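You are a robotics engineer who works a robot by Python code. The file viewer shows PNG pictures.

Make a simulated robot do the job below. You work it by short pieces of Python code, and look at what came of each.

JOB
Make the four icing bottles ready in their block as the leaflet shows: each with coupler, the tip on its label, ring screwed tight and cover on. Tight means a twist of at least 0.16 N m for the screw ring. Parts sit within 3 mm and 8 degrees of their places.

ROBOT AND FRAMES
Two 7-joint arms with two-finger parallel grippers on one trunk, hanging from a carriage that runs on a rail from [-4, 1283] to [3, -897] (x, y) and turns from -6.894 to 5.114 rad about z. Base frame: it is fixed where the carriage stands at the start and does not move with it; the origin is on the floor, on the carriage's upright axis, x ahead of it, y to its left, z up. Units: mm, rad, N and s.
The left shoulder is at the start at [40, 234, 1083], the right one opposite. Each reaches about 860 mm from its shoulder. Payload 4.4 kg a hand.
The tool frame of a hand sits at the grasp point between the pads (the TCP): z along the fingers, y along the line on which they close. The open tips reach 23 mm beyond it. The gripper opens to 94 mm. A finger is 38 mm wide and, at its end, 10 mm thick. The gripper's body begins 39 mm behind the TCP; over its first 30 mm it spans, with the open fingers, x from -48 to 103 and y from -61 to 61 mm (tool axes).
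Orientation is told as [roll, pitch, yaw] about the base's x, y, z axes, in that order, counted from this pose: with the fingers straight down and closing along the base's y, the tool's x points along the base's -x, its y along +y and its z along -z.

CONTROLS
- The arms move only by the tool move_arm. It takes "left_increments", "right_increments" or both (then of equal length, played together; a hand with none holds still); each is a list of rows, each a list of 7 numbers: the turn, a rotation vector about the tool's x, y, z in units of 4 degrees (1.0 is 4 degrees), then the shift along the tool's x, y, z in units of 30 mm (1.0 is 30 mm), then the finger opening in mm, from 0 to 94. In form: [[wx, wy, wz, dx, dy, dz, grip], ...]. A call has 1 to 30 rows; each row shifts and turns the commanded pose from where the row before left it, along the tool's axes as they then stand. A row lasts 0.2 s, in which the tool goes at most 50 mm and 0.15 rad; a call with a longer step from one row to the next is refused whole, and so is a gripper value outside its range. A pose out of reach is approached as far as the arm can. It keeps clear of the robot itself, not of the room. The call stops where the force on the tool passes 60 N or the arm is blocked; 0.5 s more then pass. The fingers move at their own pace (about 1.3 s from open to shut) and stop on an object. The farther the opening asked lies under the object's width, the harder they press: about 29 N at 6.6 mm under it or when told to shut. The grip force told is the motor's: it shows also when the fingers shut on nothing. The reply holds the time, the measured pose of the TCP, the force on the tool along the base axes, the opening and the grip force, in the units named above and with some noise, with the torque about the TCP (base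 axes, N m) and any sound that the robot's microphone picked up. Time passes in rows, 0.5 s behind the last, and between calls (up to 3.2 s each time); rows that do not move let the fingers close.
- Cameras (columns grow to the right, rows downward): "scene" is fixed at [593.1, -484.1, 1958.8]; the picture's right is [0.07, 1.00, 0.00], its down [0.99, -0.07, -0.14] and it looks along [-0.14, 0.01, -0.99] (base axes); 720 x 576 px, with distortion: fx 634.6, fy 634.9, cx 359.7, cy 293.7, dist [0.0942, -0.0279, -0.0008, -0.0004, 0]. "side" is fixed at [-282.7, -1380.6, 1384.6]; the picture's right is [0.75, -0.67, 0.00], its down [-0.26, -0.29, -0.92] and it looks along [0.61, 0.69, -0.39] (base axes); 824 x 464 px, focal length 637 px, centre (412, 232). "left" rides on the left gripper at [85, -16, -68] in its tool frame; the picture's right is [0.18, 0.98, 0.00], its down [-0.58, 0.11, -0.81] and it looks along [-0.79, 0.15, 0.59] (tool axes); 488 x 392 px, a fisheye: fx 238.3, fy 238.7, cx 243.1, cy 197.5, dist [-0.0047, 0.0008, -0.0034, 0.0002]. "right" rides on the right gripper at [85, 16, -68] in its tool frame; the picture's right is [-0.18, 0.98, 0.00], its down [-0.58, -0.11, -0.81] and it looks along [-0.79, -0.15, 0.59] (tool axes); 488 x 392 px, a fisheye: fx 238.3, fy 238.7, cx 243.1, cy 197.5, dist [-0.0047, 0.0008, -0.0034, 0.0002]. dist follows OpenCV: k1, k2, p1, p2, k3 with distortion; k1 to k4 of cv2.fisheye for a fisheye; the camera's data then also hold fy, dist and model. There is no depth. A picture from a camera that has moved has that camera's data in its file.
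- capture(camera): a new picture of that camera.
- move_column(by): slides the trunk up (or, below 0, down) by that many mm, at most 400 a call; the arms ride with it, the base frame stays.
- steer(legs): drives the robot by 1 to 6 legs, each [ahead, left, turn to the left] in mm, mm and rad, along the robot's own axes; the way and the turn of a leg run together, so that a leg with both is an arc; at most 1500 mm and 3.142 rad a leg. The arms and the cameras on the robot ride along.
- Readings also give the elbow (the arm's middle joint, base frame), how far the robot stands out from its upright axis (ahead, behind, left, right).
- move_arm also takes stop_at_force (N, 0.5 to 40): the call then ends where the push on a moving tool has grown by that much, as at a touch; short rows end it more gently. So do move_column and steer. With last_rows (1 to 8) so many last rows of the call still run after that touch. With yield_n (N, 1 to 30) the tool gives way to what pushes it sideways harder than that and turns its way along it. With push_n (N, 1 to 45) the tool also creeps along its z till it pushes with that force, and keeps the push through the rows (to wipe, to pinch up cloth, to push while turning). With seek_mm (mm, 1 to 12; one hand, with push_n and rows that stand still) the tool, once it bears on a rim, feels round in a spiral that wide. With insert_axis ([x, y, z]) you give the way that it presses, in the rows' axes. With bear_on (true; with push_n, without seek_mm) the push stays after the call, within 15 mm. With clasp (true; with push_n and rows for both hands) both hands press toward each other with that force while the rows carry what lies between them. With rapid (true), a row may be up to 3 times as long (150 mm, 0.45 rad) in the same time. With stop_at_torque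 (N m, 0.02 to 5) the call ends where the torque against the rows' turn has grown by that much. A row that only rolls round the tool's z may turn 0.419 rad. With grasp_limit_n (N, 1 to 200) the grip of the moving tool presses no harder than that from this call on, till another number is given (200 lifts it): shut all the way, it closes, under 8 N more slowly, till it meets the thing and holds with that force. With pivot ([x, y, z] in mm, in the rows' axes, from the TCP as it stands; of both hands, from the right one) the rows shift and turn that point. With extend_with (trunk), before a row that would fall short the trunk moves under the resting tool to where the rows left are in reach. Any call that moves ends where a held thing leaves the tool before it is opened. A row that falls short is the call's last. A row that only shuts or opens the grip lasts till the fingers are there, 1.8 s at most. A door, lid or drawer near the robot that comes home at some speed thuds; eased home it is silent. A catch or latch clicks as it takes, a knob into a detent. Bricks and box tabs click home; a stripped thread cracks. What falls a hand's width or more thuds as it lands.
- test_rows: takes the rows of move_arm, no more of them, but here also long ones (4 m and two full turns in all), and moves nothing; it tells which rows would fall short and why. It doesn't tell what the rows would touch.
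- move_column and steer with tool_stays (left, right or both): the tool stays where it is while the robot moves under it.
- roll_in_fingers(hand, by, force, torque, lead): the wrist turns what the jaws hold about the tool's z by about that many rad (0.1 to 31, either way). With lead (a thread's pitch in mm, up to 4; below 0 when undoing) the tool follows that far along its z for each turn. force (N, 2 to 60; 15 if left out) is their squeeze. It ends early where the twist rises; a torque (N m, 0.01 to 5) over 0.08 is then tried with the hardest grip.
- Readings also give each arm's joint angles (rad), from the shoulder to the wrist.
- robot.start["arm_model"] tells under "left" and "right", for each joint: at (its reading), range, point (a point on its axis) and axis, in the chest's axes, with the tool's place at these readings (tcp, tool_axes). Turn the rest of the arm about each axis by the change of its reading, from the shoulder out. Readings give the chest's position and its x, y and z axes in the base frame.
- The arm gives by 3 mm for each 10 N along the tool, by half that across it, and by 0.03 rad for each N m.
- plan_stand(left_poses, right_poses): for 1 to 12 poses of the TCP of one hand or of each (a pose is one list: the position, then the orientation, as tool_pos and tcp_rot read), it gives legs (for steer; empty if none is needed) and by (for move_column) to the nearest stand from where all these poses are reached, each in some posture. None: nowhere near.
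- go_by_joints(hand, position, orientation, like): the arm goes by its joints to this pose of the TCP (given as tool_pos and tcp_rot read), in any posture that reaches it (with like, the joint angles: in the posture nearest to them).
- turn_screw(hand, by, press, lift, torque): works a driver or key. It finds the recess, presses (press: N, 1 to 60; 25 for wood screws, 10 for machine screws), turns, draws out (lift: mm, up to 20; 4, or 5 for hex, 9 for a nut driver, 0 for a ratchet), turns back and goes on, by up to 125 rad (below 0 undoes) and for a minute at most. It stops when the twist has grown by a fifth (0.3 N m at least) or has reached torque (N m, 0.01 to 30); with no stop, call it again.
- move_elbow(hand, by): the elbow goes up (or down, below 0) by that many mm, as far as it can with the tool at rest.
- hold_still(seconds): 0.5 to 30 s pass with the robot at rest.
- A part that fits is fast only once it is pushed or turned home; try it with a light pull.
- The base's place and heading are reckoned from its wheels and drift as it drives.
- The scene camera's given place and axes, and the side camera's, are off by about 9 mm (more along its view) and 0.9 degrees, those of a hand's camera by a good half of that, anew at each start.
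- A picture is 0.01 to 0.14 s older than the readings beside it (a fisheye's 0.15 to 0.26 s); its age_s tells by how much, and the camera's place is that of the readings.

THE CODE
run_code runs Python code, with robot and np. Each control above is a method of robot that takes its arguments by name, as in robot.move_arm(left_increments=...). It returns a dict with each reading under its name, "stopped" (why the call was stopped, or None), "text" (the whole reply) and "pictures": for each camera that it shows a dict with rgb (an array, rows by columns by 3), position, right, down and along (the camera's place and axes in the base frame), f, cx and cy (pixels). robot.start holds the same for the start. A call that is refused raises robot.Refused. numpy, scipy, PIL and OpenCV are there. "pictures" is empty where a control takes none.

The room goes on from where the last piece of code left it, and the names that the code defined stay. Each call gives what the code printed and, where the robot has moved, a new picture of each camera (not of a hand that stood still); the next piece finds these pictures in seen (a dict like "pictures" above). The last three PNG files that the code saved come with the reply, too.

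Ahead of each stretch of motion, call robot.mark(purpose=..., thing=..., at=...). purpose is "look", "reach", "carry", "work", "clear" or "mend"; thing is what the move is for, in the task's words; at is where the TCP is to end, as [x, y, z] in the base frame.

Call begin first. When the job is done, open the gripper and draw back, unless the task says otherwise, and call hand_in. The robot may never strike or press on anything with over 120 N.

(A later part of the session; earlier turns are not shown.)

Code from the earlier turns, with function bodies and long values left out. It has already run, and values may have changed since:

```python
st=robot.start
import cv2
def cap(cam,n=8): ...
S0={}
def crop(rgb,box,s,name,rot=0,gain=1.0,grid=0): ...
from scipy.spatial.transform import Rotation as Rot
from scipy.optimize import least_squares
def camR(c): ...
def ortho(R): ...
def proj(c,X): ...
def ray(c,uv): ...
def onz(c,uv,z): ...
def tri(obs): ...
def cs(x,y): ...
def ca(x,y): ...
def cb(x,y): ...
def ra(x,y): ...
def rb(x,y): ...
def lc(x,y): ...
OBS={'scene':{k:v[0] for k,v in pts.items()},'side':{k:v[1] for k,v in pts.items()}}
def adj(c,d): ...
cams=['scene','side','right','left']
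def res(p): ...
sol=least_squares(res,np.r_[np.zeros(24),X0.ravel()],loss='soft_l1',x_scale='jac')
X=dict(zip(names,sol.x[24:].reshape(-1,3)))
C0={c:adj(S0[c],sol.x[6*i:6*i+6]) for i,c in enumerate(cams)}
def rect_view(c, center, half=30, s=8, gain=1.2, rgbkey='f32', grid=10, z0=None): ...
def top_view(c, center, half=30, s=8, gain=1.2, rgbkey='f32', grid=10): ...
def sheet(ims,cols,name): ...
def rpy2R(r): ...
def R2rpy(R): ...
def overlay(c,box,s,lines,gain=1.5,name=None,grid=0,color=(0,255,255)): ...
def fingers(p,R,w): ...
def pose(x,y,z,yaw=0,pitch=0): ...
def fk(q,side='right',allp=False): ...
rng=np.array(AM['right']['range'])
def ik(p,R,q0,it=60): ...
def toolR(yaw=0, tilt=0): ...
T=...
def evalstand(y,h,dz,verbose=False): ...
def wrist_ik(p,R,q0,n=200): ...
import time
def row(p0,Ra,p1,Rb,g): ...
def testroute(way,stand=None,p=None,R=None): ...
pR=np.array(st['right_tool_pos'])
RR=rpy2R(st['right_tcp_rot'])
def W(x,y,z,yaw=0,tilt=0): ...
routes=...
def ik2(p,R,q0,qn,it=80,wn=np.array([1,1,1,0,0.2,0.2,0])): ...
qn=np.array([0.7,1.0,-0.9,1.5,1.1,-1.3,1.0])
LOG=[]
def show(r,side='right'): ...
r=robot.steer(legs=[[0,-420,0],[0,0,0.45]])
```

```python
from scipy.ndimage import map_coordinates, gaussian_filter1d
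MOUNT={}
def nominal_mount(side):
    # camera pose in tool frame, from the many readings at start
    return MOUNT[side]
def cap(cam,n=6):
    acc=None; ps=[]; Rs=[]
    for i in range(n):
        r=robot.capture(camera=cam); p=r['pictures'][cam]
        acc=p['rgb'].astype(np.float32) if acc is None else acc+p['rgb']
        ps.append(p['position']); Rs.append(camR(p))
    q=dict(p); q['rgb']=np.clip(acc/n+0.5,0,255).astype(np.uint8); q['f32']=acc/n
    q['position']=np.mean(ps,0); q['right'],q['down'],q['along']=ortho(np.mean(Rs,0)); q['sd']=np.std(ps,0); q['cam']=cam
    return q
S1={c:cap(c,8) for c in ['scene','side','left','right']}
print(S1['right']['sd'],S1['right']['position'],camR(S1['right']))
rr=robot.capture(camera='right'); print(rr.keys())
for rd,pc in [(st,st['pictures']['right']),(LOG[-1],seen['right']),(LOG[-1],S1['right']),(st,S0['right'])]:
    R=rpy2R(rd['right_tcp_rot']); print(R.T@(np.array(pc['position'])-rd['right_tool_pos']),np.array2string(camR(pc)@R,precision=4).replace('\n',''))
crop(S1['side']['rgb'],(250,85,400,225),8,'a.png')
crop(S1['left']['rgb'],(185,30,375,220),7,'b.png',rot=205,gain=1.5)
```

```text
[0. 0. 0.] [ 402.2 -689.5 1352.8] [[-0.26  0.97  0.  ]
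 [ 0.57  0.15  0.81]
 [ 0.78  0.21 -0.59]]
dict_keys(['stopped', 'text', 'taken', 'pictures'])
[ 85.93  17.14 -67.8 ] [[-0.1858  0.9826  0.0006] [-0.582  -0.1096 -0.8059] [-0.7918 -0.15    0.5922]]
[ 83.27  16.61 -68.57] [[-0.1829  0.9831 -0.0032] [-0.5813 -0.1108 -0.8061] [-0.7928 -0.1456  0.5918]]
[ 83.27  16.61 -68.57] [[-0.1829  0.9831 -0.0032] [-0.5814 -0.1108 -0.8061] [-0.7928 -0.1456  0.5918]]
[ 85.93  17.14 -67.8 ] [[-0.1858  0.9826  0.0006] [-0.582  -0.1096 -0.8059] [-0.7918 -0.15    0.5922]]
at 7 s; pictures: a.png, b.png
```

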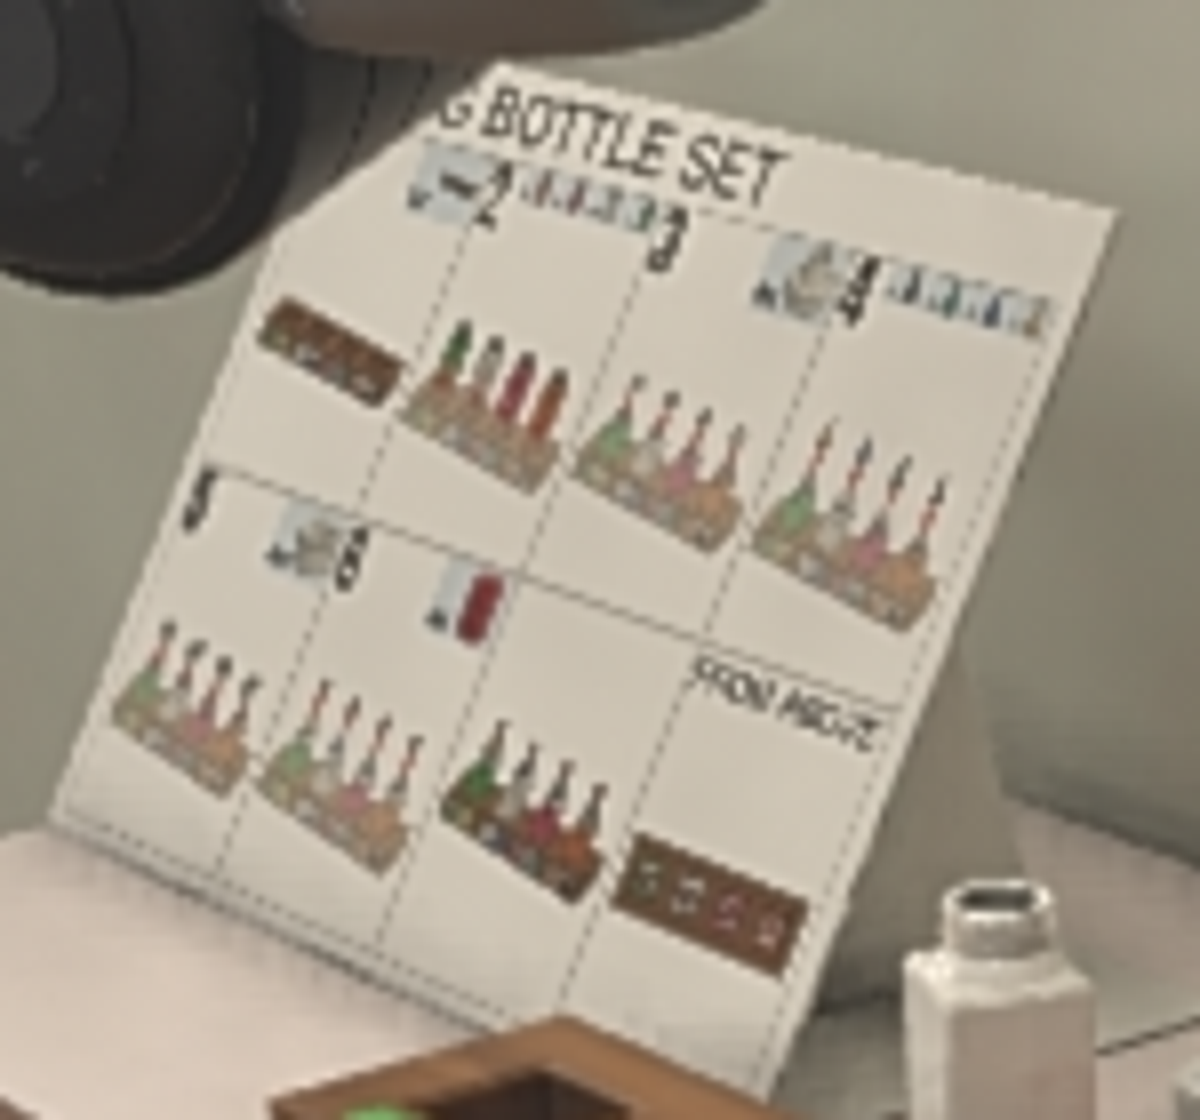

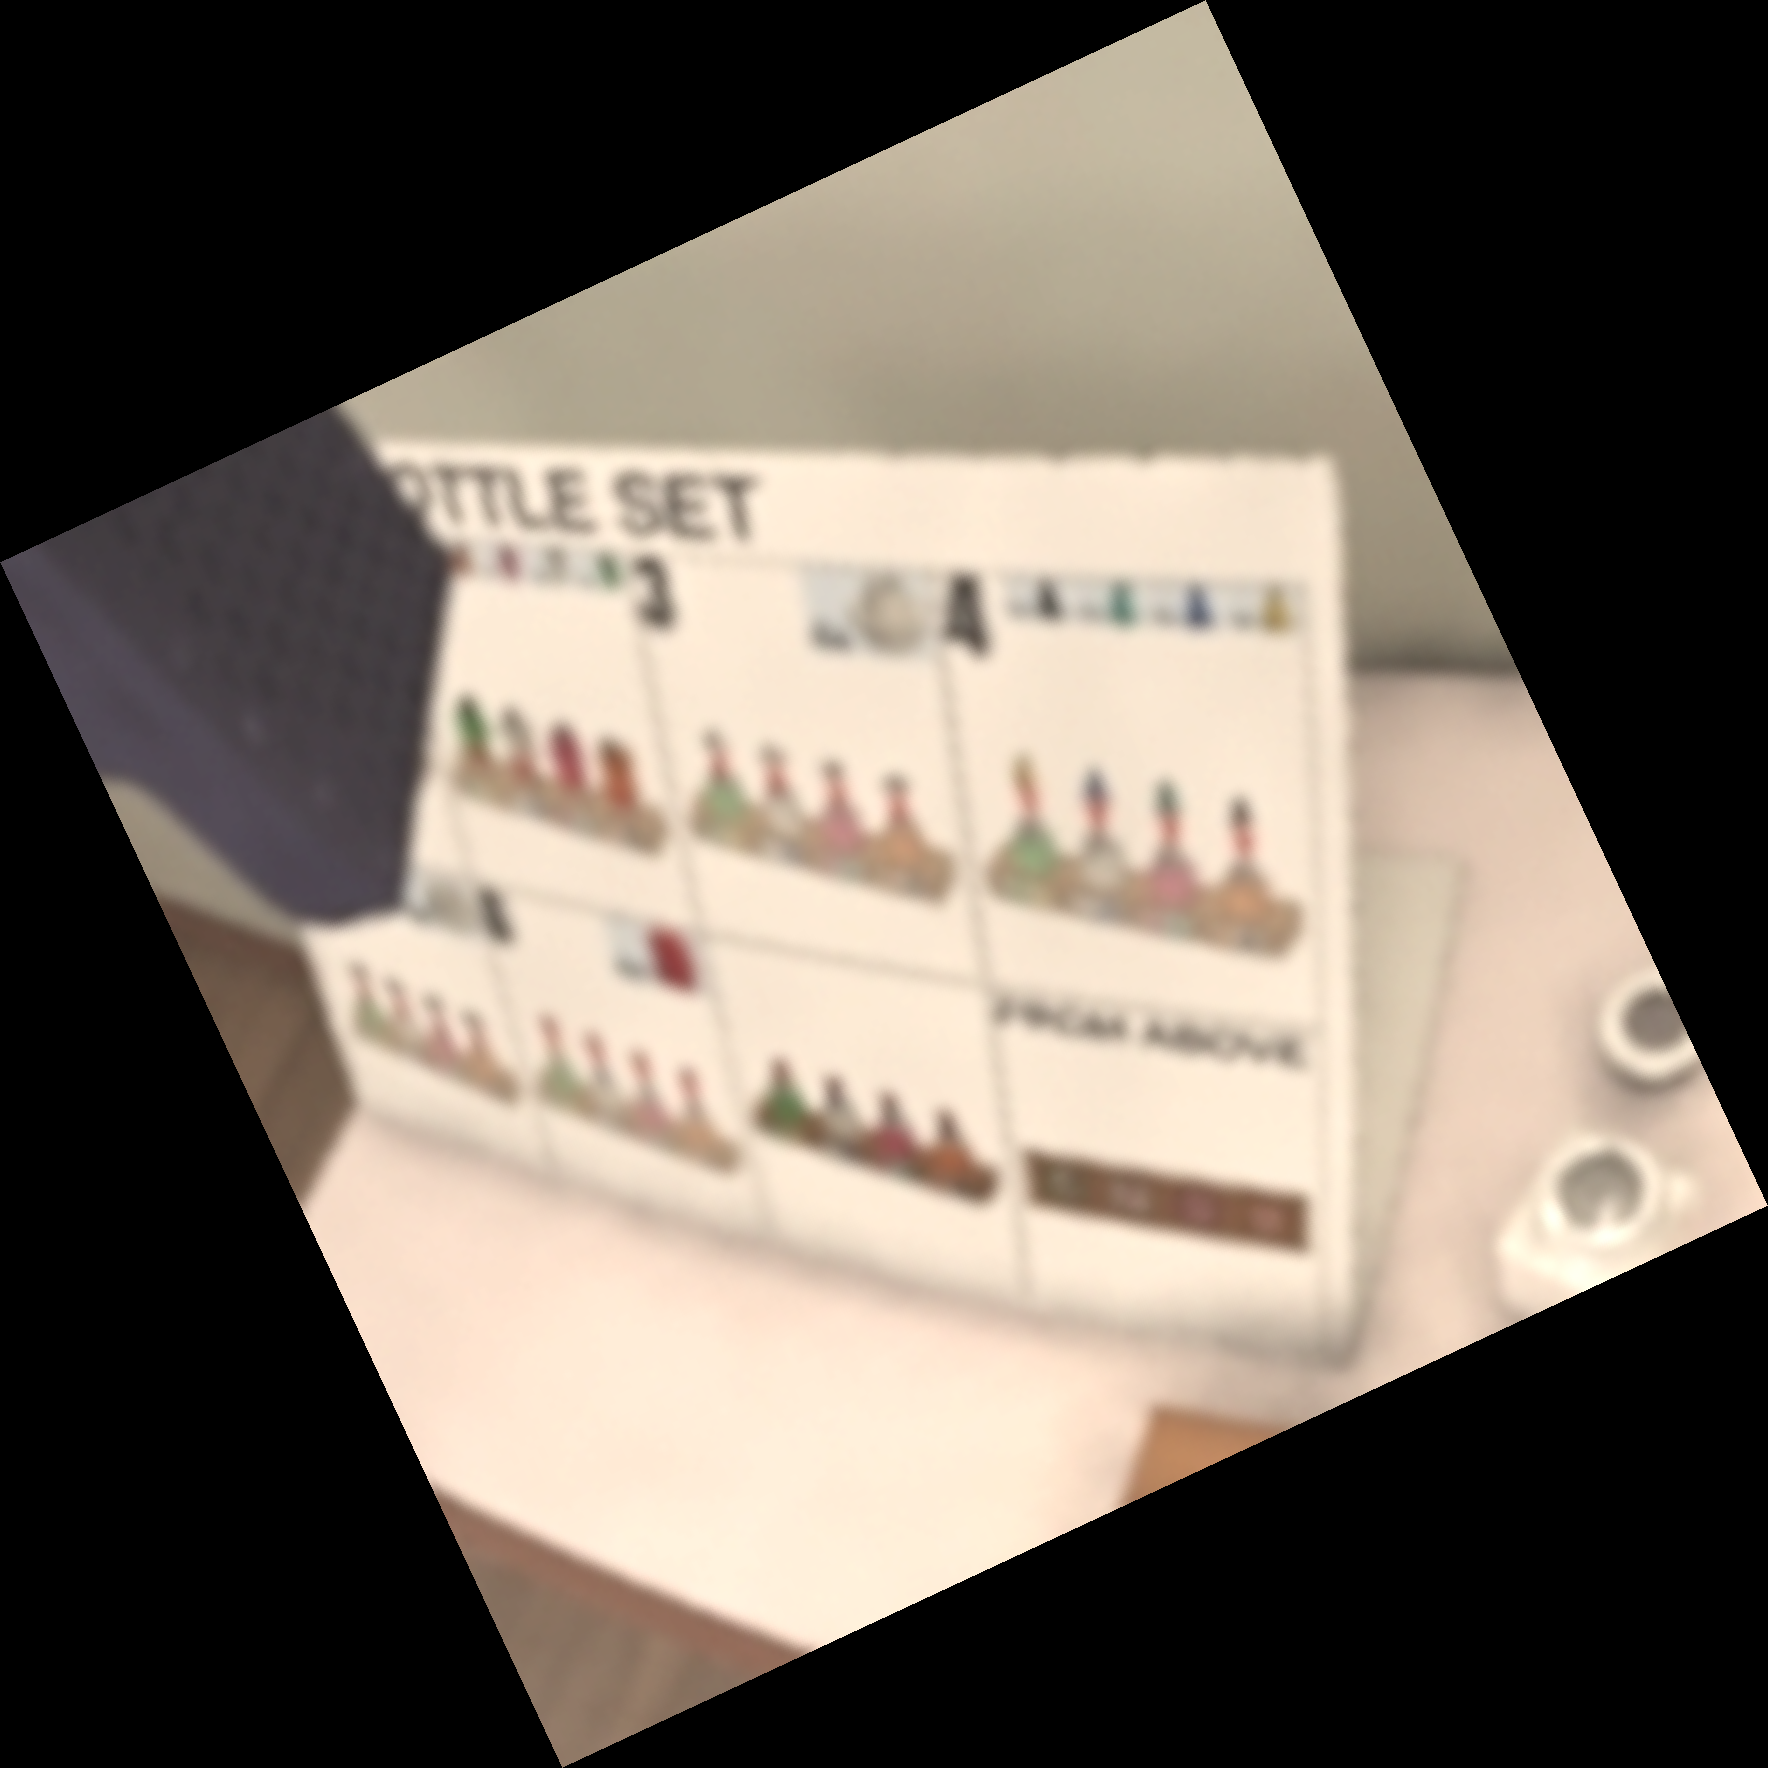

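```python
def mk_mount(sg):
    al=np.array([-85,-16*sg,0.])/np.hypot(85,16)*np.sqrt(1-0.5926**2); al[2]=0.5926
    ri=np.array([-16*sg,85,0.])/np.hypot(85,16); dn=np.cross(al,ri)
    return np.array([85,16.*sg,-68]),np.array([ri,dn,al])
MOUNT={'right':mk_mount(1),'left':mk_mount(-1)}
def tcp_of(pic,side='right'):
    t,M=MOUNT[side]; R=ortho(camR(pic)).T@M
    return np.array(pic['position'])-R@t,R
for pc,sd in [(S0['right'],'right'),(S0['left'],'left'),(S1['right'],'right'),(S1['left'],'left')]:
    p,R=tcp_of(pc,sd); print(p,np.round(R2rpy(R),4).tolist())
def samp(c,P,lin=True):
    uv=proj(c,P.reshape(-1,3)); 
    if 'lin' not in c: c['lin']=(c['f32']/255.)**1.0
    out=np.stack([map_coordinates(c['lin'][...,k],[uv[:,1],uv[:,0]],order=3,mode='nearest',prefilter=False) for k in range(3)],1)
    return out.reshape(*P.shape[:-1],3)
def edge_search(c,P0,N,w,pol=0,wts=None,n=41):
    t=np.linspace(-w,w,n); P=P0[:,None,:]+N[:,None,:]*t[None,:,None]
    v=samp(c,P); g=np.gradient(v,axis=1)
    if pol: s=pol*(g@(np.ones(3)/3 if wts is None else np.array(wts)))
    else: s=np.linalg.norm(g,axis=2)
    k=np.argmax(s[:,1:-1],1)+1; i=np.arange(len(k)); a,b,d=s[i,k-1],s[i,k],s[i,k+1]
    off=0.5*(a-d)/np.minimum(a-2*b+d,-1e-12); ok=(b>a)&(b>d)&(b>0)
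    return t[k]+np.clip(off,-1,1)*(t[1]-t[0]),ok,b/(t[1]-t[0])
def fit_circle(c,cen,r,pol=1,w=None,axes=None,arc=None,fixr=False,wts=None,its=3):
    cen=np.array(cen,float); ex,ey=(np.array([1.,0,0]),np.array([0,1.,0])) if axes is None else axes
    a=np.linspace(0,2*np.pi,48,endpoint=False) if arc is None else np.array(arc)
    N=np.cos(a)[:,None]*ex+np.sin(a)[:,None]*ey; w=w or min(r*0.6,5); r0=r
    for it in range(its):
        d,ok,s=edge_search(c,cen+N*r,N,w if it==0 else max(w*0.6,2),pol,wts)
        if ok.sum()<8: return None
        ok&=s>0.25*np.median(s[ok])
        A=np.stack([np.cos(a),np.sin(a),np.ones_like(a)*(0 if fixr else 1)],1)[ok]; y=d[ok]; ww=np.ones(len(y))
        for j in range(6):
            x=np.linalg.lstsq(A*ww[:,None],y*ww,rcond=None)[0]; e=y-A@x; ww=1/np.sqrt(1+(e/0.3)**2)
        cen=cen+x[0]*ex+x[1]*ey; r+=x[2]
    return cen,r,float(np.sqrt(np.mean(e**2))),ok.mean()
def fit_rect(c,cen,hx,hy,yaw,pol=0,w=5,frac=0.6):
    cen=np.array(cen,float)
    for it in range(3):
        ex=np.array([np.cos(yaw),np.sin(yaw),0]); ey=np.array([-ex[1],ex[0],0]); t=np.linspace(-frac,frac,13); D=[]; sl=[]; er=[]
        for n,m,h,l in [(ex,ey,hx,hy),(-ex,-ey,hx,hy),(ey,-ex,hy,hx),(-ey,ex,hy,hx)]:
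            d,ok,s=edge_search(c,cen+n*h+m*(t*l)[:,None],np.tile(n,(13,1)),w if it==0 else 3,pol)
            if ok.sum()<7: return None
            pf=np.polyfit(t[ok]*l,d[ok],1); D.append(np.median(d[ok])); sl.append(-pf[0]); er.append(np.std(d[ok]-np.polyval(pf,t[ok]*l)))
        cen=cen+ex*(D[0]-D[1])/2+ey*(D[2]-D[3])/2; hx+=(D[0]+D[1])/2; hy+=(D[2]+D[3])/2
    return cen,(hx,hy),float(max(er)),yaw+np.mean(sl)
top_view(C0['scene'],[443,-354,842],(70,205),4,gain=1.6).save('a.png')
```

```text
[ 329.58 -430.07 1114.35] [0.0003, 0.0005, 0.0012]
[ 508.3   -57.02 1110.27] [0.0014, -0.0005, 0.0022]
[ 485.75 -666.99 1284.85] [-0.0, -0.0005, 0.4491]
[ 484.32 -255.89 1281.67] [-0.001, -0.0011, 0.4452]
at 7 s; pictures: a.png
```

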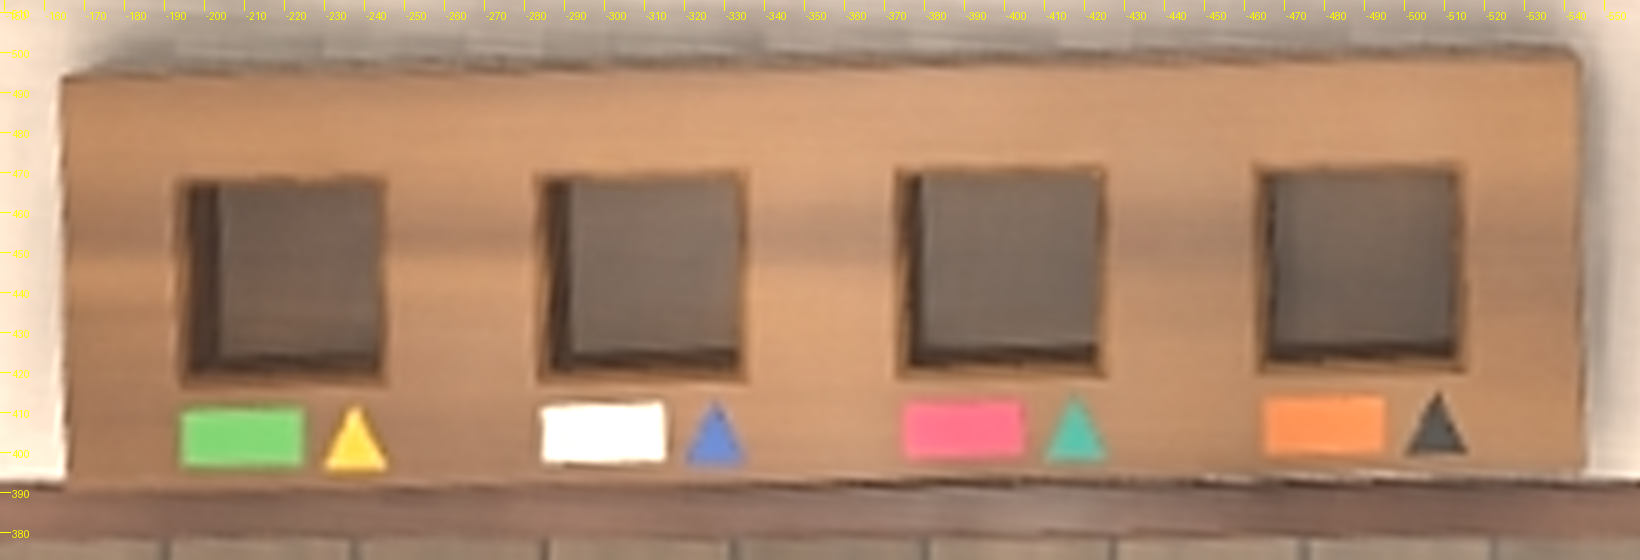

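```python
BY=0.012
FEAT={} # name: (kind, params)
LM={}
for k,p in {'Lg':(404,-209.5),'Lw':(405,-299.6),'Lp':(406,-389.7),'Lo':(407,-479.7)}.items(): FEAT[k]=('rect',7.5,15); LM[k]=np.array([*p,842.])
for k in ['r1','r2','r3','r4']: FEAT[k]=('circ',12); LM[k]=X[k].copy()
for k in ['white','green','orange','pink']: FEAT[k]=('circ',12); LM[k]=X[k].copy()
for k in ['c1','c2','c3','c4']: FEAT[k]=('circ',4.5); LM[k]=X[k].copy()
FEAT['matA']=('corner',1,-1);FEAT['matB']=('corner',-1,-1);FEAT['matC']=('corner',-1,1)
for k in ['matA','matB','matC']: LM[k]=X[k].copy()
def fit_corner(c,cen,sx,sy,w=6):
    cen=np.array(cen,float); t=np.linspace(8,45,12)
    for it in range(2):
        o=[]
        for n,m in [((-sx,0,0),(0,sy,0)),((0,-sy,0),(sx,0,0))]:
            n=np.array(n,float); d,ok,s=edge_search(c,cen+np.array(m)*t[:,None],np.tile(n,(12,1)),w,1)
            if ok.sum()<8: return None
            if np.std(d[ok])>1.0: return None
            o.append(n*np.median(d[ok]))
        cen=cen+o[0]+o[1]
    return cen,0,0.1
VIEWS=[]; CAL={c:np.zeros(6) for c in cams}; DRIFT=np.zeros(3)
for i,c in enumerate(cams): CAL[c]=sol.x[6*i:6*i+6].copy()
def calcam(v,cal=None,drift=None,e=None):
    cal=CAL if cal is None else cal; drift=DRIFT if drift is None else drift
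    q=adj(v,cal[v['cam']])
    if v.get('pre'):
        Rz=Rot.from_euler('z',drift[2]).as_matrix(); q['position']=Rz@q['position']+[drift[0],drift[1],0]
        q['right'],q['down'],q['along']=camR(q)@Rz.T
    if e is not None:
        q['position']=q['position']+e[:3]; q['right'],q['down'],q['along']=camR(q)@Rot.from_rotvec(e[3:]).as_matrix().T
    return q
HM={}
def handmask(c,side,w):
    # coarse mask of fingers and body in the picture
    m=np.zeros(c['rgb'].shape[:2],np.uint8)
    t,M=MOUNT[side]; cc=dict(c); cc['position']=t; cc['right'],cc['down'],cc['along']=M; cc=adj(cc,CAL[side])
    def box(x,y,z):
        g=np.array(np.meshgrid(np.linspace(*x,7),np.linspace(*y,7),np.linspace(*z,7))).reshape(3,-1).T
        cv2.fillConvexPoly(m,cv2.convexHull(proj(cc,g).astype(np.int32)),1)
    for s in (1,-1): box((-21,21),(s*(w/2-2),s*(w/2+15)),(-40,25))
    box((-25,25),(-50,50),(-100,-38))
    yy,xx=np.mgrid[:m.shape[0],:m.shape[1]]; m[np.hypot(xx-243,yy-197)>248]=1
    return m
def visible(c,v,p,r):
    a=np.linspace(0,6.28,12); uv=proj(c,p+np.stack([r*np.cos(a),r*np.sin(a),0*a],1)); H,Wd=c['rgb'].shape[:2]
    if (uv<3).any() or (uv[:,0]>Wd-4).any() or (uv[:,1]>H-4).any(): return False
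    if (p-c['position'])@c['along']<0: return False
    if 'mask' in v and v['mask'][uv[:,1].astype(int),uv[:,0].astype(int)].any(): return False
    return True
def measure(v,keys=None,skip=(),shift=np.zeros(3),verbose=True):
    c=calcam(v,e=v.get('e')); v['obs']={}
    for k in (keys or FEAT):
        if k in skip or k not in FEAT: continue
        f=FEAT[k]; p=LM[k]+shift
        if not visible(c,v,p,{'rect':17,'circ':f[1]+3,'corner':35}[f[0]]): continue
        if f[0]=='rect': o=fit_rect(c,p,f[1],f[2],BY,pol=0,w=4.5)
        elif f[0]=='circ': o=fit_circle(c,p,f[1],1,w=4 if f[1]>8 else 3.5)
        else: o=fit_corner(c,p,f[1],f[2])
        if o is None: continue
        good=o[2]<0.7 and (f[0]!='circ' or (abs(o[1]-f[1])<1.5 and o[3]>0.8)) and (f[0]!='rect' or (abs(o[1][0]-f[1])<1.3 and abs(o[1][1]-f[2])<1.3))
        if verbose: print('   ',k,o[0][:2]-LM[k][:2],np.round(o[1],1),round(o[2],2),'' if good else 'REJ')
        if good: v['obs'][k]=proj(c,o[0])[0]
for c in cams:
    v=S0[c]; v['cam']=c; v['name']='S0'+c
    if c in('left','right'): v['pre']=True; v['mask']=handmask(v,c,94)
    print(v['name']); measure(v); VIEWS.append(v)
for c in ('right','left'):
    v=S1[c]; v['name']='S1'+c; v['mask']=handmask(v,c,94); print(v['name']); measure(v); VIEWS.append(v)
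```

```text
S0scene
    Lg [-0.5  -0.04] [ 6.9 15.1] 0.11 
    Lw [-0.36 -0.51] [ 7. 15.] 0.23 
    r1 [0.01 0.18] 12.1 0.18 
    r2 [0.11 0.35] 12.2 0.15 
    r3 [0.4  0.29] 12.1 0.13 
    r4 [0.21 0.5 ] 12.2 0.14 
    white [-0.21  0.44] 12.3 0.18 
    green [0.6  0.57] 12.2 0.12 
    orange [0.25 0.38] 12.2 0.16 
    pink [0.51 0.16] 12.1 0.22 
    c1 [0.09 0.34] 4.9 0.21 
    c2 [0.21 0.26] 5.0 0.12 
    c3 [0.61 0.02] 5.0 0.13 
    c4 [0.36 0.64] 5.0 0.1 
    matA [-0.36 -0.1 ] 0 0.1 
    matB [0.46 0.22] 0 0.1 
    matC [ 0.16 -0.19] 0 0.1 
S0side
    Lw [1.84 2.78] [ 8.1 15.7] 0.52 
    r1 [-0.03 -0.15] 12.2 0.45 
    r2 [0.71 0.48] 11.1 0.88 REJ
    r3 [-0.61 -0.95] 11.0 0.5 
    r4 [-0.99 -0.78] 10.9 0.92 REJ
    white [-0.44 -0.71] 11.0 0.96 REJ
    green [-0.03  1.08] 10.0 0.77 REJ
    orange [-0.75 -1.24] 10.9 0.67 
    pink [-0.62 -1.75] 10.6 0.99 REJ
    c1 [-0.77 -0.84] 4.3 0.67 
    c2 [ 0.28 -0.06] 4.2 0.38 
    c3 [ 0.63 -0.13] 4.1 0.34 
    c4 [-2.49 -1.75] 4.2 0.4 
    matA [-1.01  0.89] 0 0.1 
    matB [1.71 0.88] 0 0.1 
    matC [ 1.79 -0.76] 0 0.1 
S0right
    Lg [0.19 0.83] [ 7.3 15.5] 0.06 
    Lw [0.37 0.12] [ 7.6 15.5] 0.07 
    Lo [ 0.85 -1.  ] [ 7.5 15. ] 0.12 
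    r1 [0.77 0.6 ] 10.7 0.43 
    r2 [ 0.45 -0.02] 11.2 0.22 
    r3 [-0.07  0.16] 10.8 0.26 
    green [0.15 0.64] 9.5 0.57 REJ
    orange [0.77 0.23] 9.9 0.41 REJ
    pink [ 1.07 -0.4 ] 10.0 0.59 REJ
    c1 [0.36 0.42] 3.8 0.13 
    c2 [ 0.09 -0.03] 4.2 0.36 
    matA [ 0.09 -0.37] 0 0.1 
    matB [ 1.41 -0.36] 0 0.1 
S0left
    r3 [ 0.08 -0.33] 10.8 0.13 
    r4 [-0.16  0.27] 11.1 0.12 
    white [ 0.46 -0.53] 11.5 0.14 
    green [ 1.13 -0.33] 10.4 0.3 REJ
    pink [ 0.7  -0.91] 10.0 0.63 REJ
S1right
    r2 [1.69 2.23] 11.2 0.22 
    r3 [1.37 2.27] 10.9 0.32 
    white [0.54 2.64] 10.4 0.58 REJ
    orange [2.29 2.12] 10.9 0.33 
    pink [1.93 2.1 ] 9.8 0.35 REJ
    c3 [2.12 2.4 ] 4.1 0.24 
    c4 [1.61 2.35] 4.1 0.27 
    matB [2.31 2.11] 0 0.1 
    matC [2.44 2.24] 0 0.1 
S1left
    r3 [-0.7  -3.26] 11.5 0.07 
    r4 [ 0.11 -2.81] 11.3 0.09 
    white [-0.46 -1.97] 11.6 0.33 
    green [ 0.78 -3.52] 10.4 0.15 REJ
    orange [-0.36 -3.74] 10.9 0.27 
    pink [-0.37 -4.41] 10.1 0.14 REJ
    matB [-0.76 -4.03] 0 0.1
at 7 s; pictures: none, as the robot has not moved
```

```python
g=2.2
ims=[crop(S1['right']['rgb'],(125,140,185,200),8,None,gain=1.6,grid=10),crop(S0['right']['rgb'],(320,112,380,182),7,None,gain=1.3,grid=10),
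crop(S1['left']['rgb'],(115,112,175,182),7,None,gain=g,grid=10),crop(S0['left']['rgb'],(308,142,368,202),8,None,gain=g,grid=10)]
sheet(ims,2,'a.png')
av=lambda s:np.clip((S0[s]['f32']+S1[s]['f32'])/2*3,0,255).astype(np.uint8)
ims=[crop(av('right'),(85,225,415,320),4.5,None,grid=10),crop(av('left'),(75,225,405,325),4.5,None,grid=10)]
sheet(ims,1,'b.png')
```

```text
at 7 s; pictures: a.png, b.png
```

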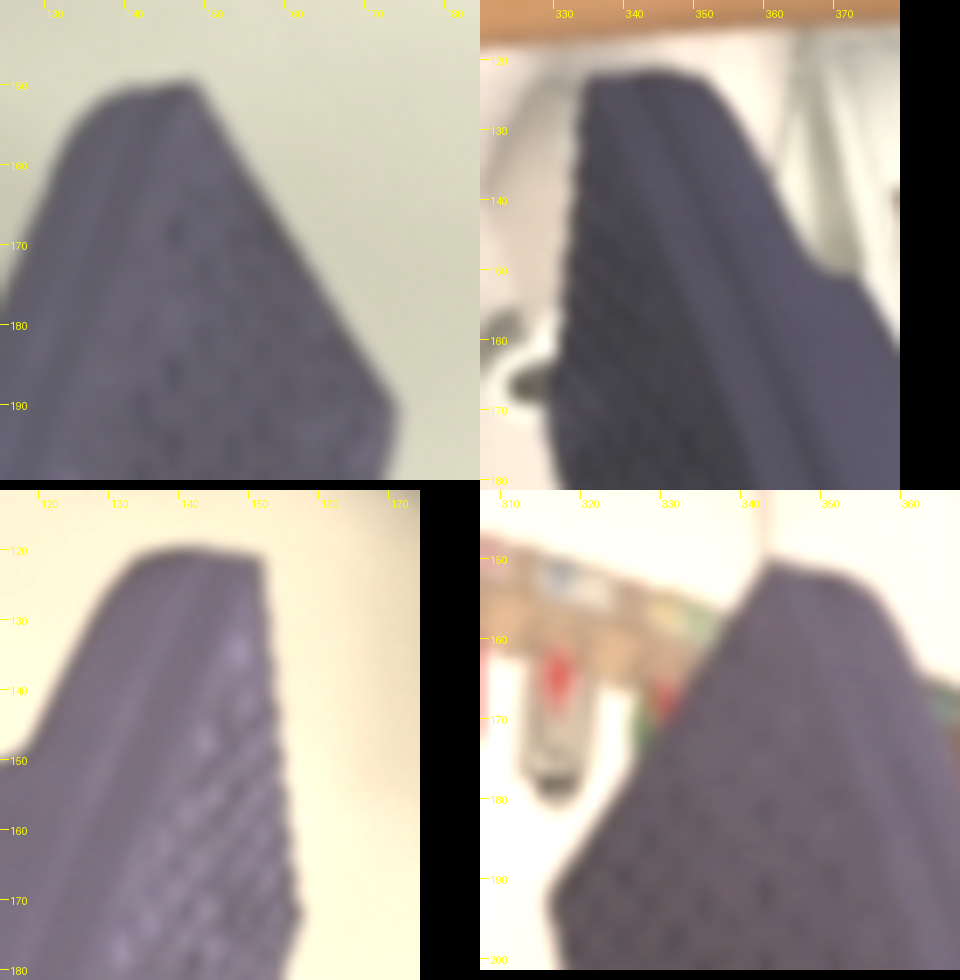

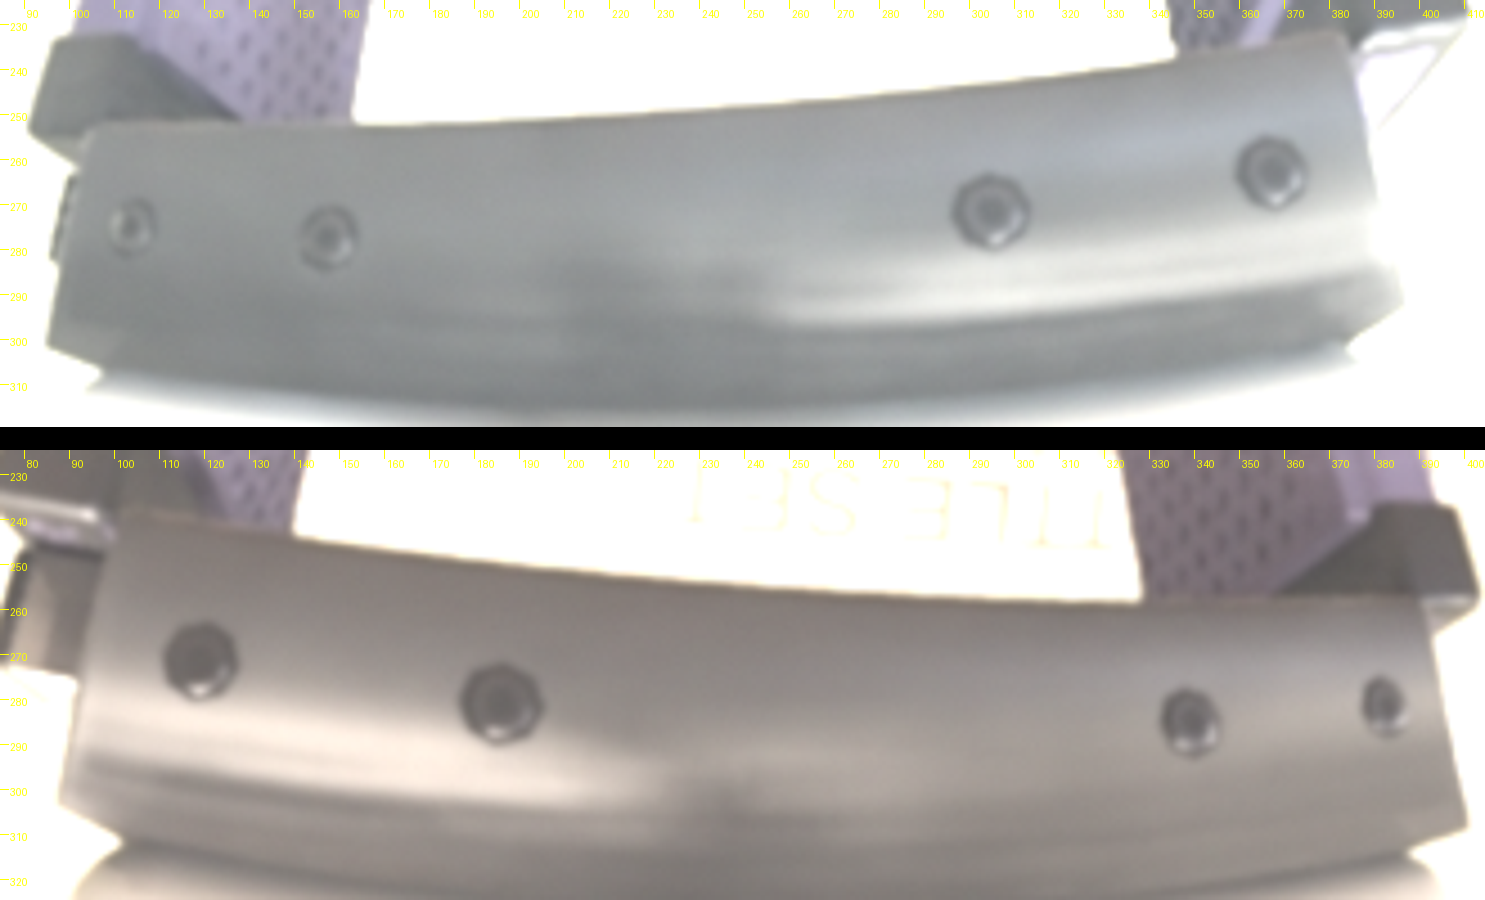

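```python
GF={'right':{'tips':[(149.0,149.25),(174.75,190.1),(334.4,121.9),(328.6,170.0)],'scr':[(85+x/4.5-.5,225+y/4.5-.5) for x,y in [(132,227),(329,237),(991,211),(1272,172)]]},
    'left':{'tips':[(152.2,120.5),(157.9,172.2),(343.4,150.25),(315.6,193.0)],'scr':[(75+x/4.5-.5,225+(y-450)/4.5-.5) for x,y in [(200,661),(501,704),(1191,722),(1385,707)]]}}
def toolcam(side,cal=None):
    cal=CAL if cal is None else cal
    cc=dict(S0[side]); t,M=MOUNT[side]; cc['position']=t; cc['right'],cc['down'],cc['along']=M
    return adj(cc,cal[side])
def fit_rect(c,cen,hx,hy,yaw,pol=0,w=5,frac=0.6):
    cen=np.array(cen,float); ex=np.array([np.cos(yaw),np.sin(yaw),0]); ey=np.array([-ex[1],ex[0],0])
    inside=samp(c,cen[None])[0]; outs=np.median(samp(c,np.array([cen+ey*(hy+9),cen+ey*(hy+11),cen+ey*(hy+13)])),0)
    wt=outs-inside; wt/=np.linalg.norm(wt)
    for it in range(3):
        t=np.linspace(-frac,frac,13); D=[]; er=[]
        for n,m,h,l in [(ex,ey,hx,hy),(-ex,-ey,hx,hy),(ey,-ex,hy,hx),(-ey,ex,hy,hx)]:
            d,ok,s=edge_search(c,cen+n*h+m*(t*l)[:,None],np.tile(n,(13,1)),w if it==0 else 2.5,1,wt)
            if ok.sum()<7: return None
            D.append(np.median(d[ok])); er.append(np.std(d[ok]))
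        cen=cen+ex*(D[0]-D[1])/2+ey*(D[2]-D[3])/2; hx+=(D[0]+D[1])/2; hy+=(D[2]+D[3])/2
    return cen,(hx,hy),float(max(er))
for v in VIEWS: measure(v,verbose=False)
# hand-picked points for the side view stay in use
for k in ['white','green','orange','pink','r1','r2','r3','r4','c1','c2','c3','c4','matA','matB','matC']: S0['side']['obs'][k]=np.array(OBS['side'][k])
for k in ['teal','blue','yellow','black','v1','v2','v3','v4','blk1','blk2','blk3','blk4','tabNR','tabFR']:
    LM[k]=X[k].copy()
    for c in ('scene','side'): S0[c]['obs'][k]=np.array(OBS[c][k])
GP=np.array([18.,23,47,25,-45,20,40.])
GROUPS=[['matA','matB','matC','tabNR','tabFR'],['Lg','Lw','Lp','Lo','blk1','blk2','blk3','blk4'],['white','green','orange','pink'],['c1','c2','c3','c4'],['r1','r2','r3','r4'],['teal','blue','yellow','black'],['v1','v2','v3','v4']]
from scipy.sparse import lil_matrix
TOUCH=[]
def BA(verbose=True,sv=(0.35,0.0012)):
    global DRIFT,GP
    ks=list(LM); ix={k:i for i,k in enumerate(ks)}; hv=[v for v in VIEWS if v['cam'] in('left','right')]
    n0=24+3+7; n1=n0+3*len(ks)
    p0=np.r_[np.concatenate([CAL[c] for c in cams]),DRIFT,GP,np.array([LM[k] for k in ks]).ravel(),np.concatenate([v.get('e',np.zeros(6)) for v in hv])]
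    def f(p,parts=False):
        cal={c:p[6*i:6*i+6] for i,c in enumerate(cams)}; dr=p[24:27]; g=p[27:34]; L=p[n0:n1].reshape(-1,3); out=[]; j=0; info=[]
        for v in VIEWS:
            e=None
            if v['cam'] in('left','right'):
                e=p[n1+6*j:n1+6*j+6]; j+=1; m=1 if v['cam']=='right' else 2
                out.append(e/np.array([sv[0]]*3+[sv[1]]*3)/m)
            if not v['obs']: continue
            c=calcam(v,cal,dr,e); kk=list(v['obs']); d=proj(c,L[[ix[k] for k in kk]])-np.array([v['obs'][k] for k in kk])
            out.append(d.ravel()/(0.35 if v['cam']=='side' else 0.2)); info.append((v['name'],len(kk),round(float(np.sqrt(np.mean(d**2))),2),None if e is None else np.round(np.r_[e[:3],e[3:]*1000],1)))
        for i,c in enumerate(cams): out.append(cal[c]/np.array([5.2,5.2,7,.009,.009,.009])/(1 if i<2 else 0.55))
        out.append(dr/np.array([4,4,0.006]))
        a,zt,hw,sx,sz,y1,y2=g; out.append(np.array([(a-18.5)/1,(zt-22.7)/0.5,(hw-47)/0.4]))
        for s in GF:
            P=[(a,-hw,zt),(-a,-hw,zt),(a,hw,zt),(-a,hw,zt),(sx,-y2,sz),(sx,-y1,sz),(sx,y1,sz),(sx,y2,sz)]
            d=proj(toolcam(s,cal),P)-np.array(GF[s]['tips']+GF[s]['scr']); out.append(d.ravel()/0.5); info.append((s,8,round(float(np.sqrt(np.mean(d**2))),2),None))
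        for G in GROUPS:
            z=L[[ix[k] for k in G if k in ix],2]; out.append((z-z.mean())/0.25)
        for k,val,sg in TOUCH: out.append((L[ix[k]]-val)/np.array(sg))
        return info if parts else np.concatenate(out)
    s=least_squares(f,p0,loss='soft_l1',x_scale='jac',max_nfev=25); p=s.x
    for i,c in enumerate(cams): CAL[c]=p[6*i:6*i+6].copy()
    DRIFT=p[24:27].copy(); GP=p[27:34].copy()
    for k in ks: LM[k]=p[n0+3*ix[k]:n0+3*ix[k]+3].copy()
    for j,v in enumerate(hv): v['e']=p[n1+6*j:n1+6*j+6].copy()
    if verbose:
        sd=np.sqrt(np.diag(np.linalg.pinv(s.jac.T@s.jac)))
        for i,c in enumerate(cams): print(c,CAL[c][:3],np.degrees(CAL[c][3:]),'sd',sd[6*i:6*i+3],np.degrees(sd[6*i+3:6*i+6]))
        print('drift',DRIFT[:2],round(DRIFT[2],4),'GP',GP,'LM sd',sd[n0:n0+3])
        for i in f(p,True): print('  ',*i)
t=time.time(); BA(); print(time.time()-t)
for k in LM: print(k,LM[k],end='; ')
```

```text
scene [-3.69 -3.2  -1.17] [-0.71  0.3  -0.22] sd [2.85 3.58 2.26] [0.19 0.15 0.12]
side [0.99 6.26 2.27] [ 0.12 -0.47  0.05] sd [2.91 2.42 3.23] [0.08 0.12 0.09]
right [-0.16 -1.76 -0.95] [-0.12  0.06 -0.15] sd [0.26 0.54 1.09] [0.13 0.12 0.09]
left [-2.27 -3.11  3.07] [-0.27  0.23 -0.08] sd [0.31 0.57 1.06] [0.18 0.14 0.1 ]
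drift [ 0.89 -0.57] 0.0006 GP [ 17.92  22.56  47.11  25.79 -47.81  21.24  38.74] LM sd [1.58 1.6  1.66]
   S0scene 33 0.05 None
   S0side 30 0.3 None
   S0right 11 0.1 [ 0.1  0.1 -0.   0.2 -0.6  0.5]
   S0left 3 0.08 [-0.2 -0.3  0.2 -1.3 -0.2 -2.6]
   S1right 7 0.07 [-0.1 -0.1 -0.  -0.6  0.4 -0.2]
   S1left 5 0.09 [ 0.3  0.5  0.1  2.7 -0.6  1.3]
   right 8 0.51 None
   left 8 0.37 None
5.472166299819946
Lg [ 402.91 -211.26  841.97]; Lw [ 404.21 -301.67  842.01]; Lp [ 405.34 -391.75  842.01]; Lo [ 406.59 -481.81  842.03]; r1 [ 405.14 -843.73  818.01]; r2 [ 606.62 -584.51  818.01]; r3 [ 616.16 -432.57  817.87]; r4 [ 648.98 -291.1   817.95]; white [ 563.99 -285.23  893.05]; green [ 732.25 -353.06  893.12]; orange [ 646.95 -501.4   893.08]; pink [ 743.32 -528.    893.11]; c1 [ 412.44 -706.14  822.38]; c2 [ 471.53 -727.14  822.49]; c3 [ 653.91 -823.59  822.5 ]; c4 [ 738.83 -790.79  822.32]; matA [ 419.62 -596.34  798.69]; matB [ 700.3  -595.7   798.72]; matC [ 700.38 -855.97  798.69]; teal [ 458.67 -649.75  839.72]; blue [ 539.94 -829.06  839.75]; yellow [ 742.78 -641.25  839.63]; black [ 756.15 -712.1   839.6 ]; v1 [ 389.74 -770.96  823.25]; v2 [ 549.61 -646.29  823.4 ]; v3 [ 558.48 -527.52  823.26]; v4 [ 562.2  -368.89  823.32]; blk1 [ 394.85 -546.96  841.99]; blk2 [ 500.07 -544.87  841.89]; blk3 [ 492.3  -166.    841.92]; blk4 [ 390.52 -167.35  841.91]; tabNR [ 385.82 -885.42  798.56]; tabFR [ 799.68 -884.49  798.58];
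at 7 s; pictures: none, as the robot has not moved
```

```python
SC=calcam(S0['scene']); SD=calcam(S0['side'])
BY=float(np.arctan2(LM['Lo'][0]-LM['Lg'][0],LM['Lg'][1]-LM['Lo'][1])); print('block yaw',BY)
def square(cen,h,yaw,z):
    c,s=np.cos(yaw),np.sin(yaw)
    return np.array([[cen[0]+c*a-s*b,cen[1]+s*a+c*b,z] for a,b in [(h,h),(h,-h),(-h,-h),(-h,h),(h,h)]])
def circle(cen,r,z=None,n=40):
    a=np.linspace(0,2*np.pi,n); return np.stack([cen[0]+r*np.cos(a),cen[1]+r*np.sin(a),np.full(n,cen[2] if z is None else z)],1)
def sq_edges(c,cen,h,yaw,z,w=3,pol=0,sides=(0,1,2,3)):
    out=[]
    for i in sides:
        a=yaw+i*np.pi/2; n=np.array([np.cos(a),np.sin(a),0]); m=np.array([-n[1],n[0],0]); t=np.linspace(-16,16,17)
        d,ok,s=edge_search(c,np.array([cen[0],cen[1],z])+n*h+m*t[:,None],np.tile(n,(17,1)),w,pol)
        if ok.sum()<5: out.append(None); continue
        pf=np.polyfit(t[ok],d[ok],1); out.append((round(h+pf[1],2),round(float(np.degrees(yaw-pf[0])),1),round(float(np.std(d[ok]-np.polyval(pf,t[ok]))),2)))
    return [None if o is None else tuple(map(float,o)) for o in out]
BYAW={'orange':np.radians(-36.5),'pink':np.radians(0),'green':np.radians(-39.3),'white':np.radians(-19)}
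for k in BYAW: print(k,sq_edges(SC,LM[k],22.5,BYAW[k],869))
ex=np.array([np.cos(BY),np.sin(BY),0]); ey=np.array([-ex[1],ex[0],0])
for k in 'gwpo':
    cen=LM['L'+k]+ex*39.3-ey*10; print(k,cen,sq_edges(SC,cen,25,BY,842,w=3,pol=1)); print('     ',sq_edges(calcam(S0['right'],e=S0['right']['e']),cen,25,BY,842,w=4,pol=1))
ims=[]
for k in BYAW:
    L=[square(LM[k],22.5,BYAW[k],z) for z in (799,870)]+[circle(LM[k],12)]
    for c,h,s in ((SC,25,8),(SD,30,6.6)):
        u=proj(c,LM[k]-[0,0,45])[0].astype(int); ims.append(overlay(c,(u[0]-h,u[1]-h,u[0]+h,u[1]+h),s,L,gain=1.2))
sheet(ims,4,'a.png')
```

```text
block yaw 0.013604997908626622
orange [(21.95, -41.4, 0.53), (22.39, -35.7, 1.18), (22.45, -36.2, 0.19), (22.52, -36.1, 0.23)]
pink [(22.75, -0.5, 0.09), (22.87, -0.6, 0.29), (22.84, -0.2, 0.3), (22.49, 1.0, 0.5)]
green [(22.32, -40.7, 0.81), (21.83, -39.5, 1.26), (22.43, -38.0, 0.25), (23.0, -39.0, 0.1)]
white [(21.54, -25.4, 0.95), (21.38, -19.8, 0.88), (22.39, -20.6, 0.28), (21.02, -19.8, 0.54)]
g [ 442.34 -220.73  841.97] [(25.64, 0.9, 0.46), (25.4, 1.8, 1.36), (26.3, 1.4, 0.65), (26.81, 1.2, 0.23)]
      [(22.05, 1.4, 0.19), (22.72, 0.7, 0.33), (25.9, -1.1, 0.2), (25.25, 1.5, 0.22)]
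w [ 443.64 -311.13  842.01] [(25.69, 1.5, 0.35), (24.18, 2.7, 1.28), (25.95, -2.9, 1.19), (26.54, -1.3, 0.12)]
      [(21.51, 1.7, 0.12), (23.52, 0.7, 0.22), (26.37, 1.4, 0.09), (24.83, 2.0, 0.07)]
p [ 444.77 -401.21  842.01] [(26.31, -0.2, 0.14), (25.73, 2.3, 1.26), (23.51, 2.2, 0.42), (26.19, -1.3, 0.21)]
      [(21.91, 2.4, 0.2), (24.27, -2.5, 0.09), (26.05, 0.9, 0.09), (23.95, 3.0, 0.14)]
o [ 446.02 -491.27  842.03] [(25.53, 1.9, 0.28), (27.15, 0.8, 0.17), (23.93, 0.1, 1.35), (25.84, 1.6, 0.32)]
      [(21.95, 1.5, 0.19), (25.7, -0.3, 0.34), (25.86, 0.6, 0.15), (23.52, -0.2, 0.11)]
at 7 s; pictures: a.png
```

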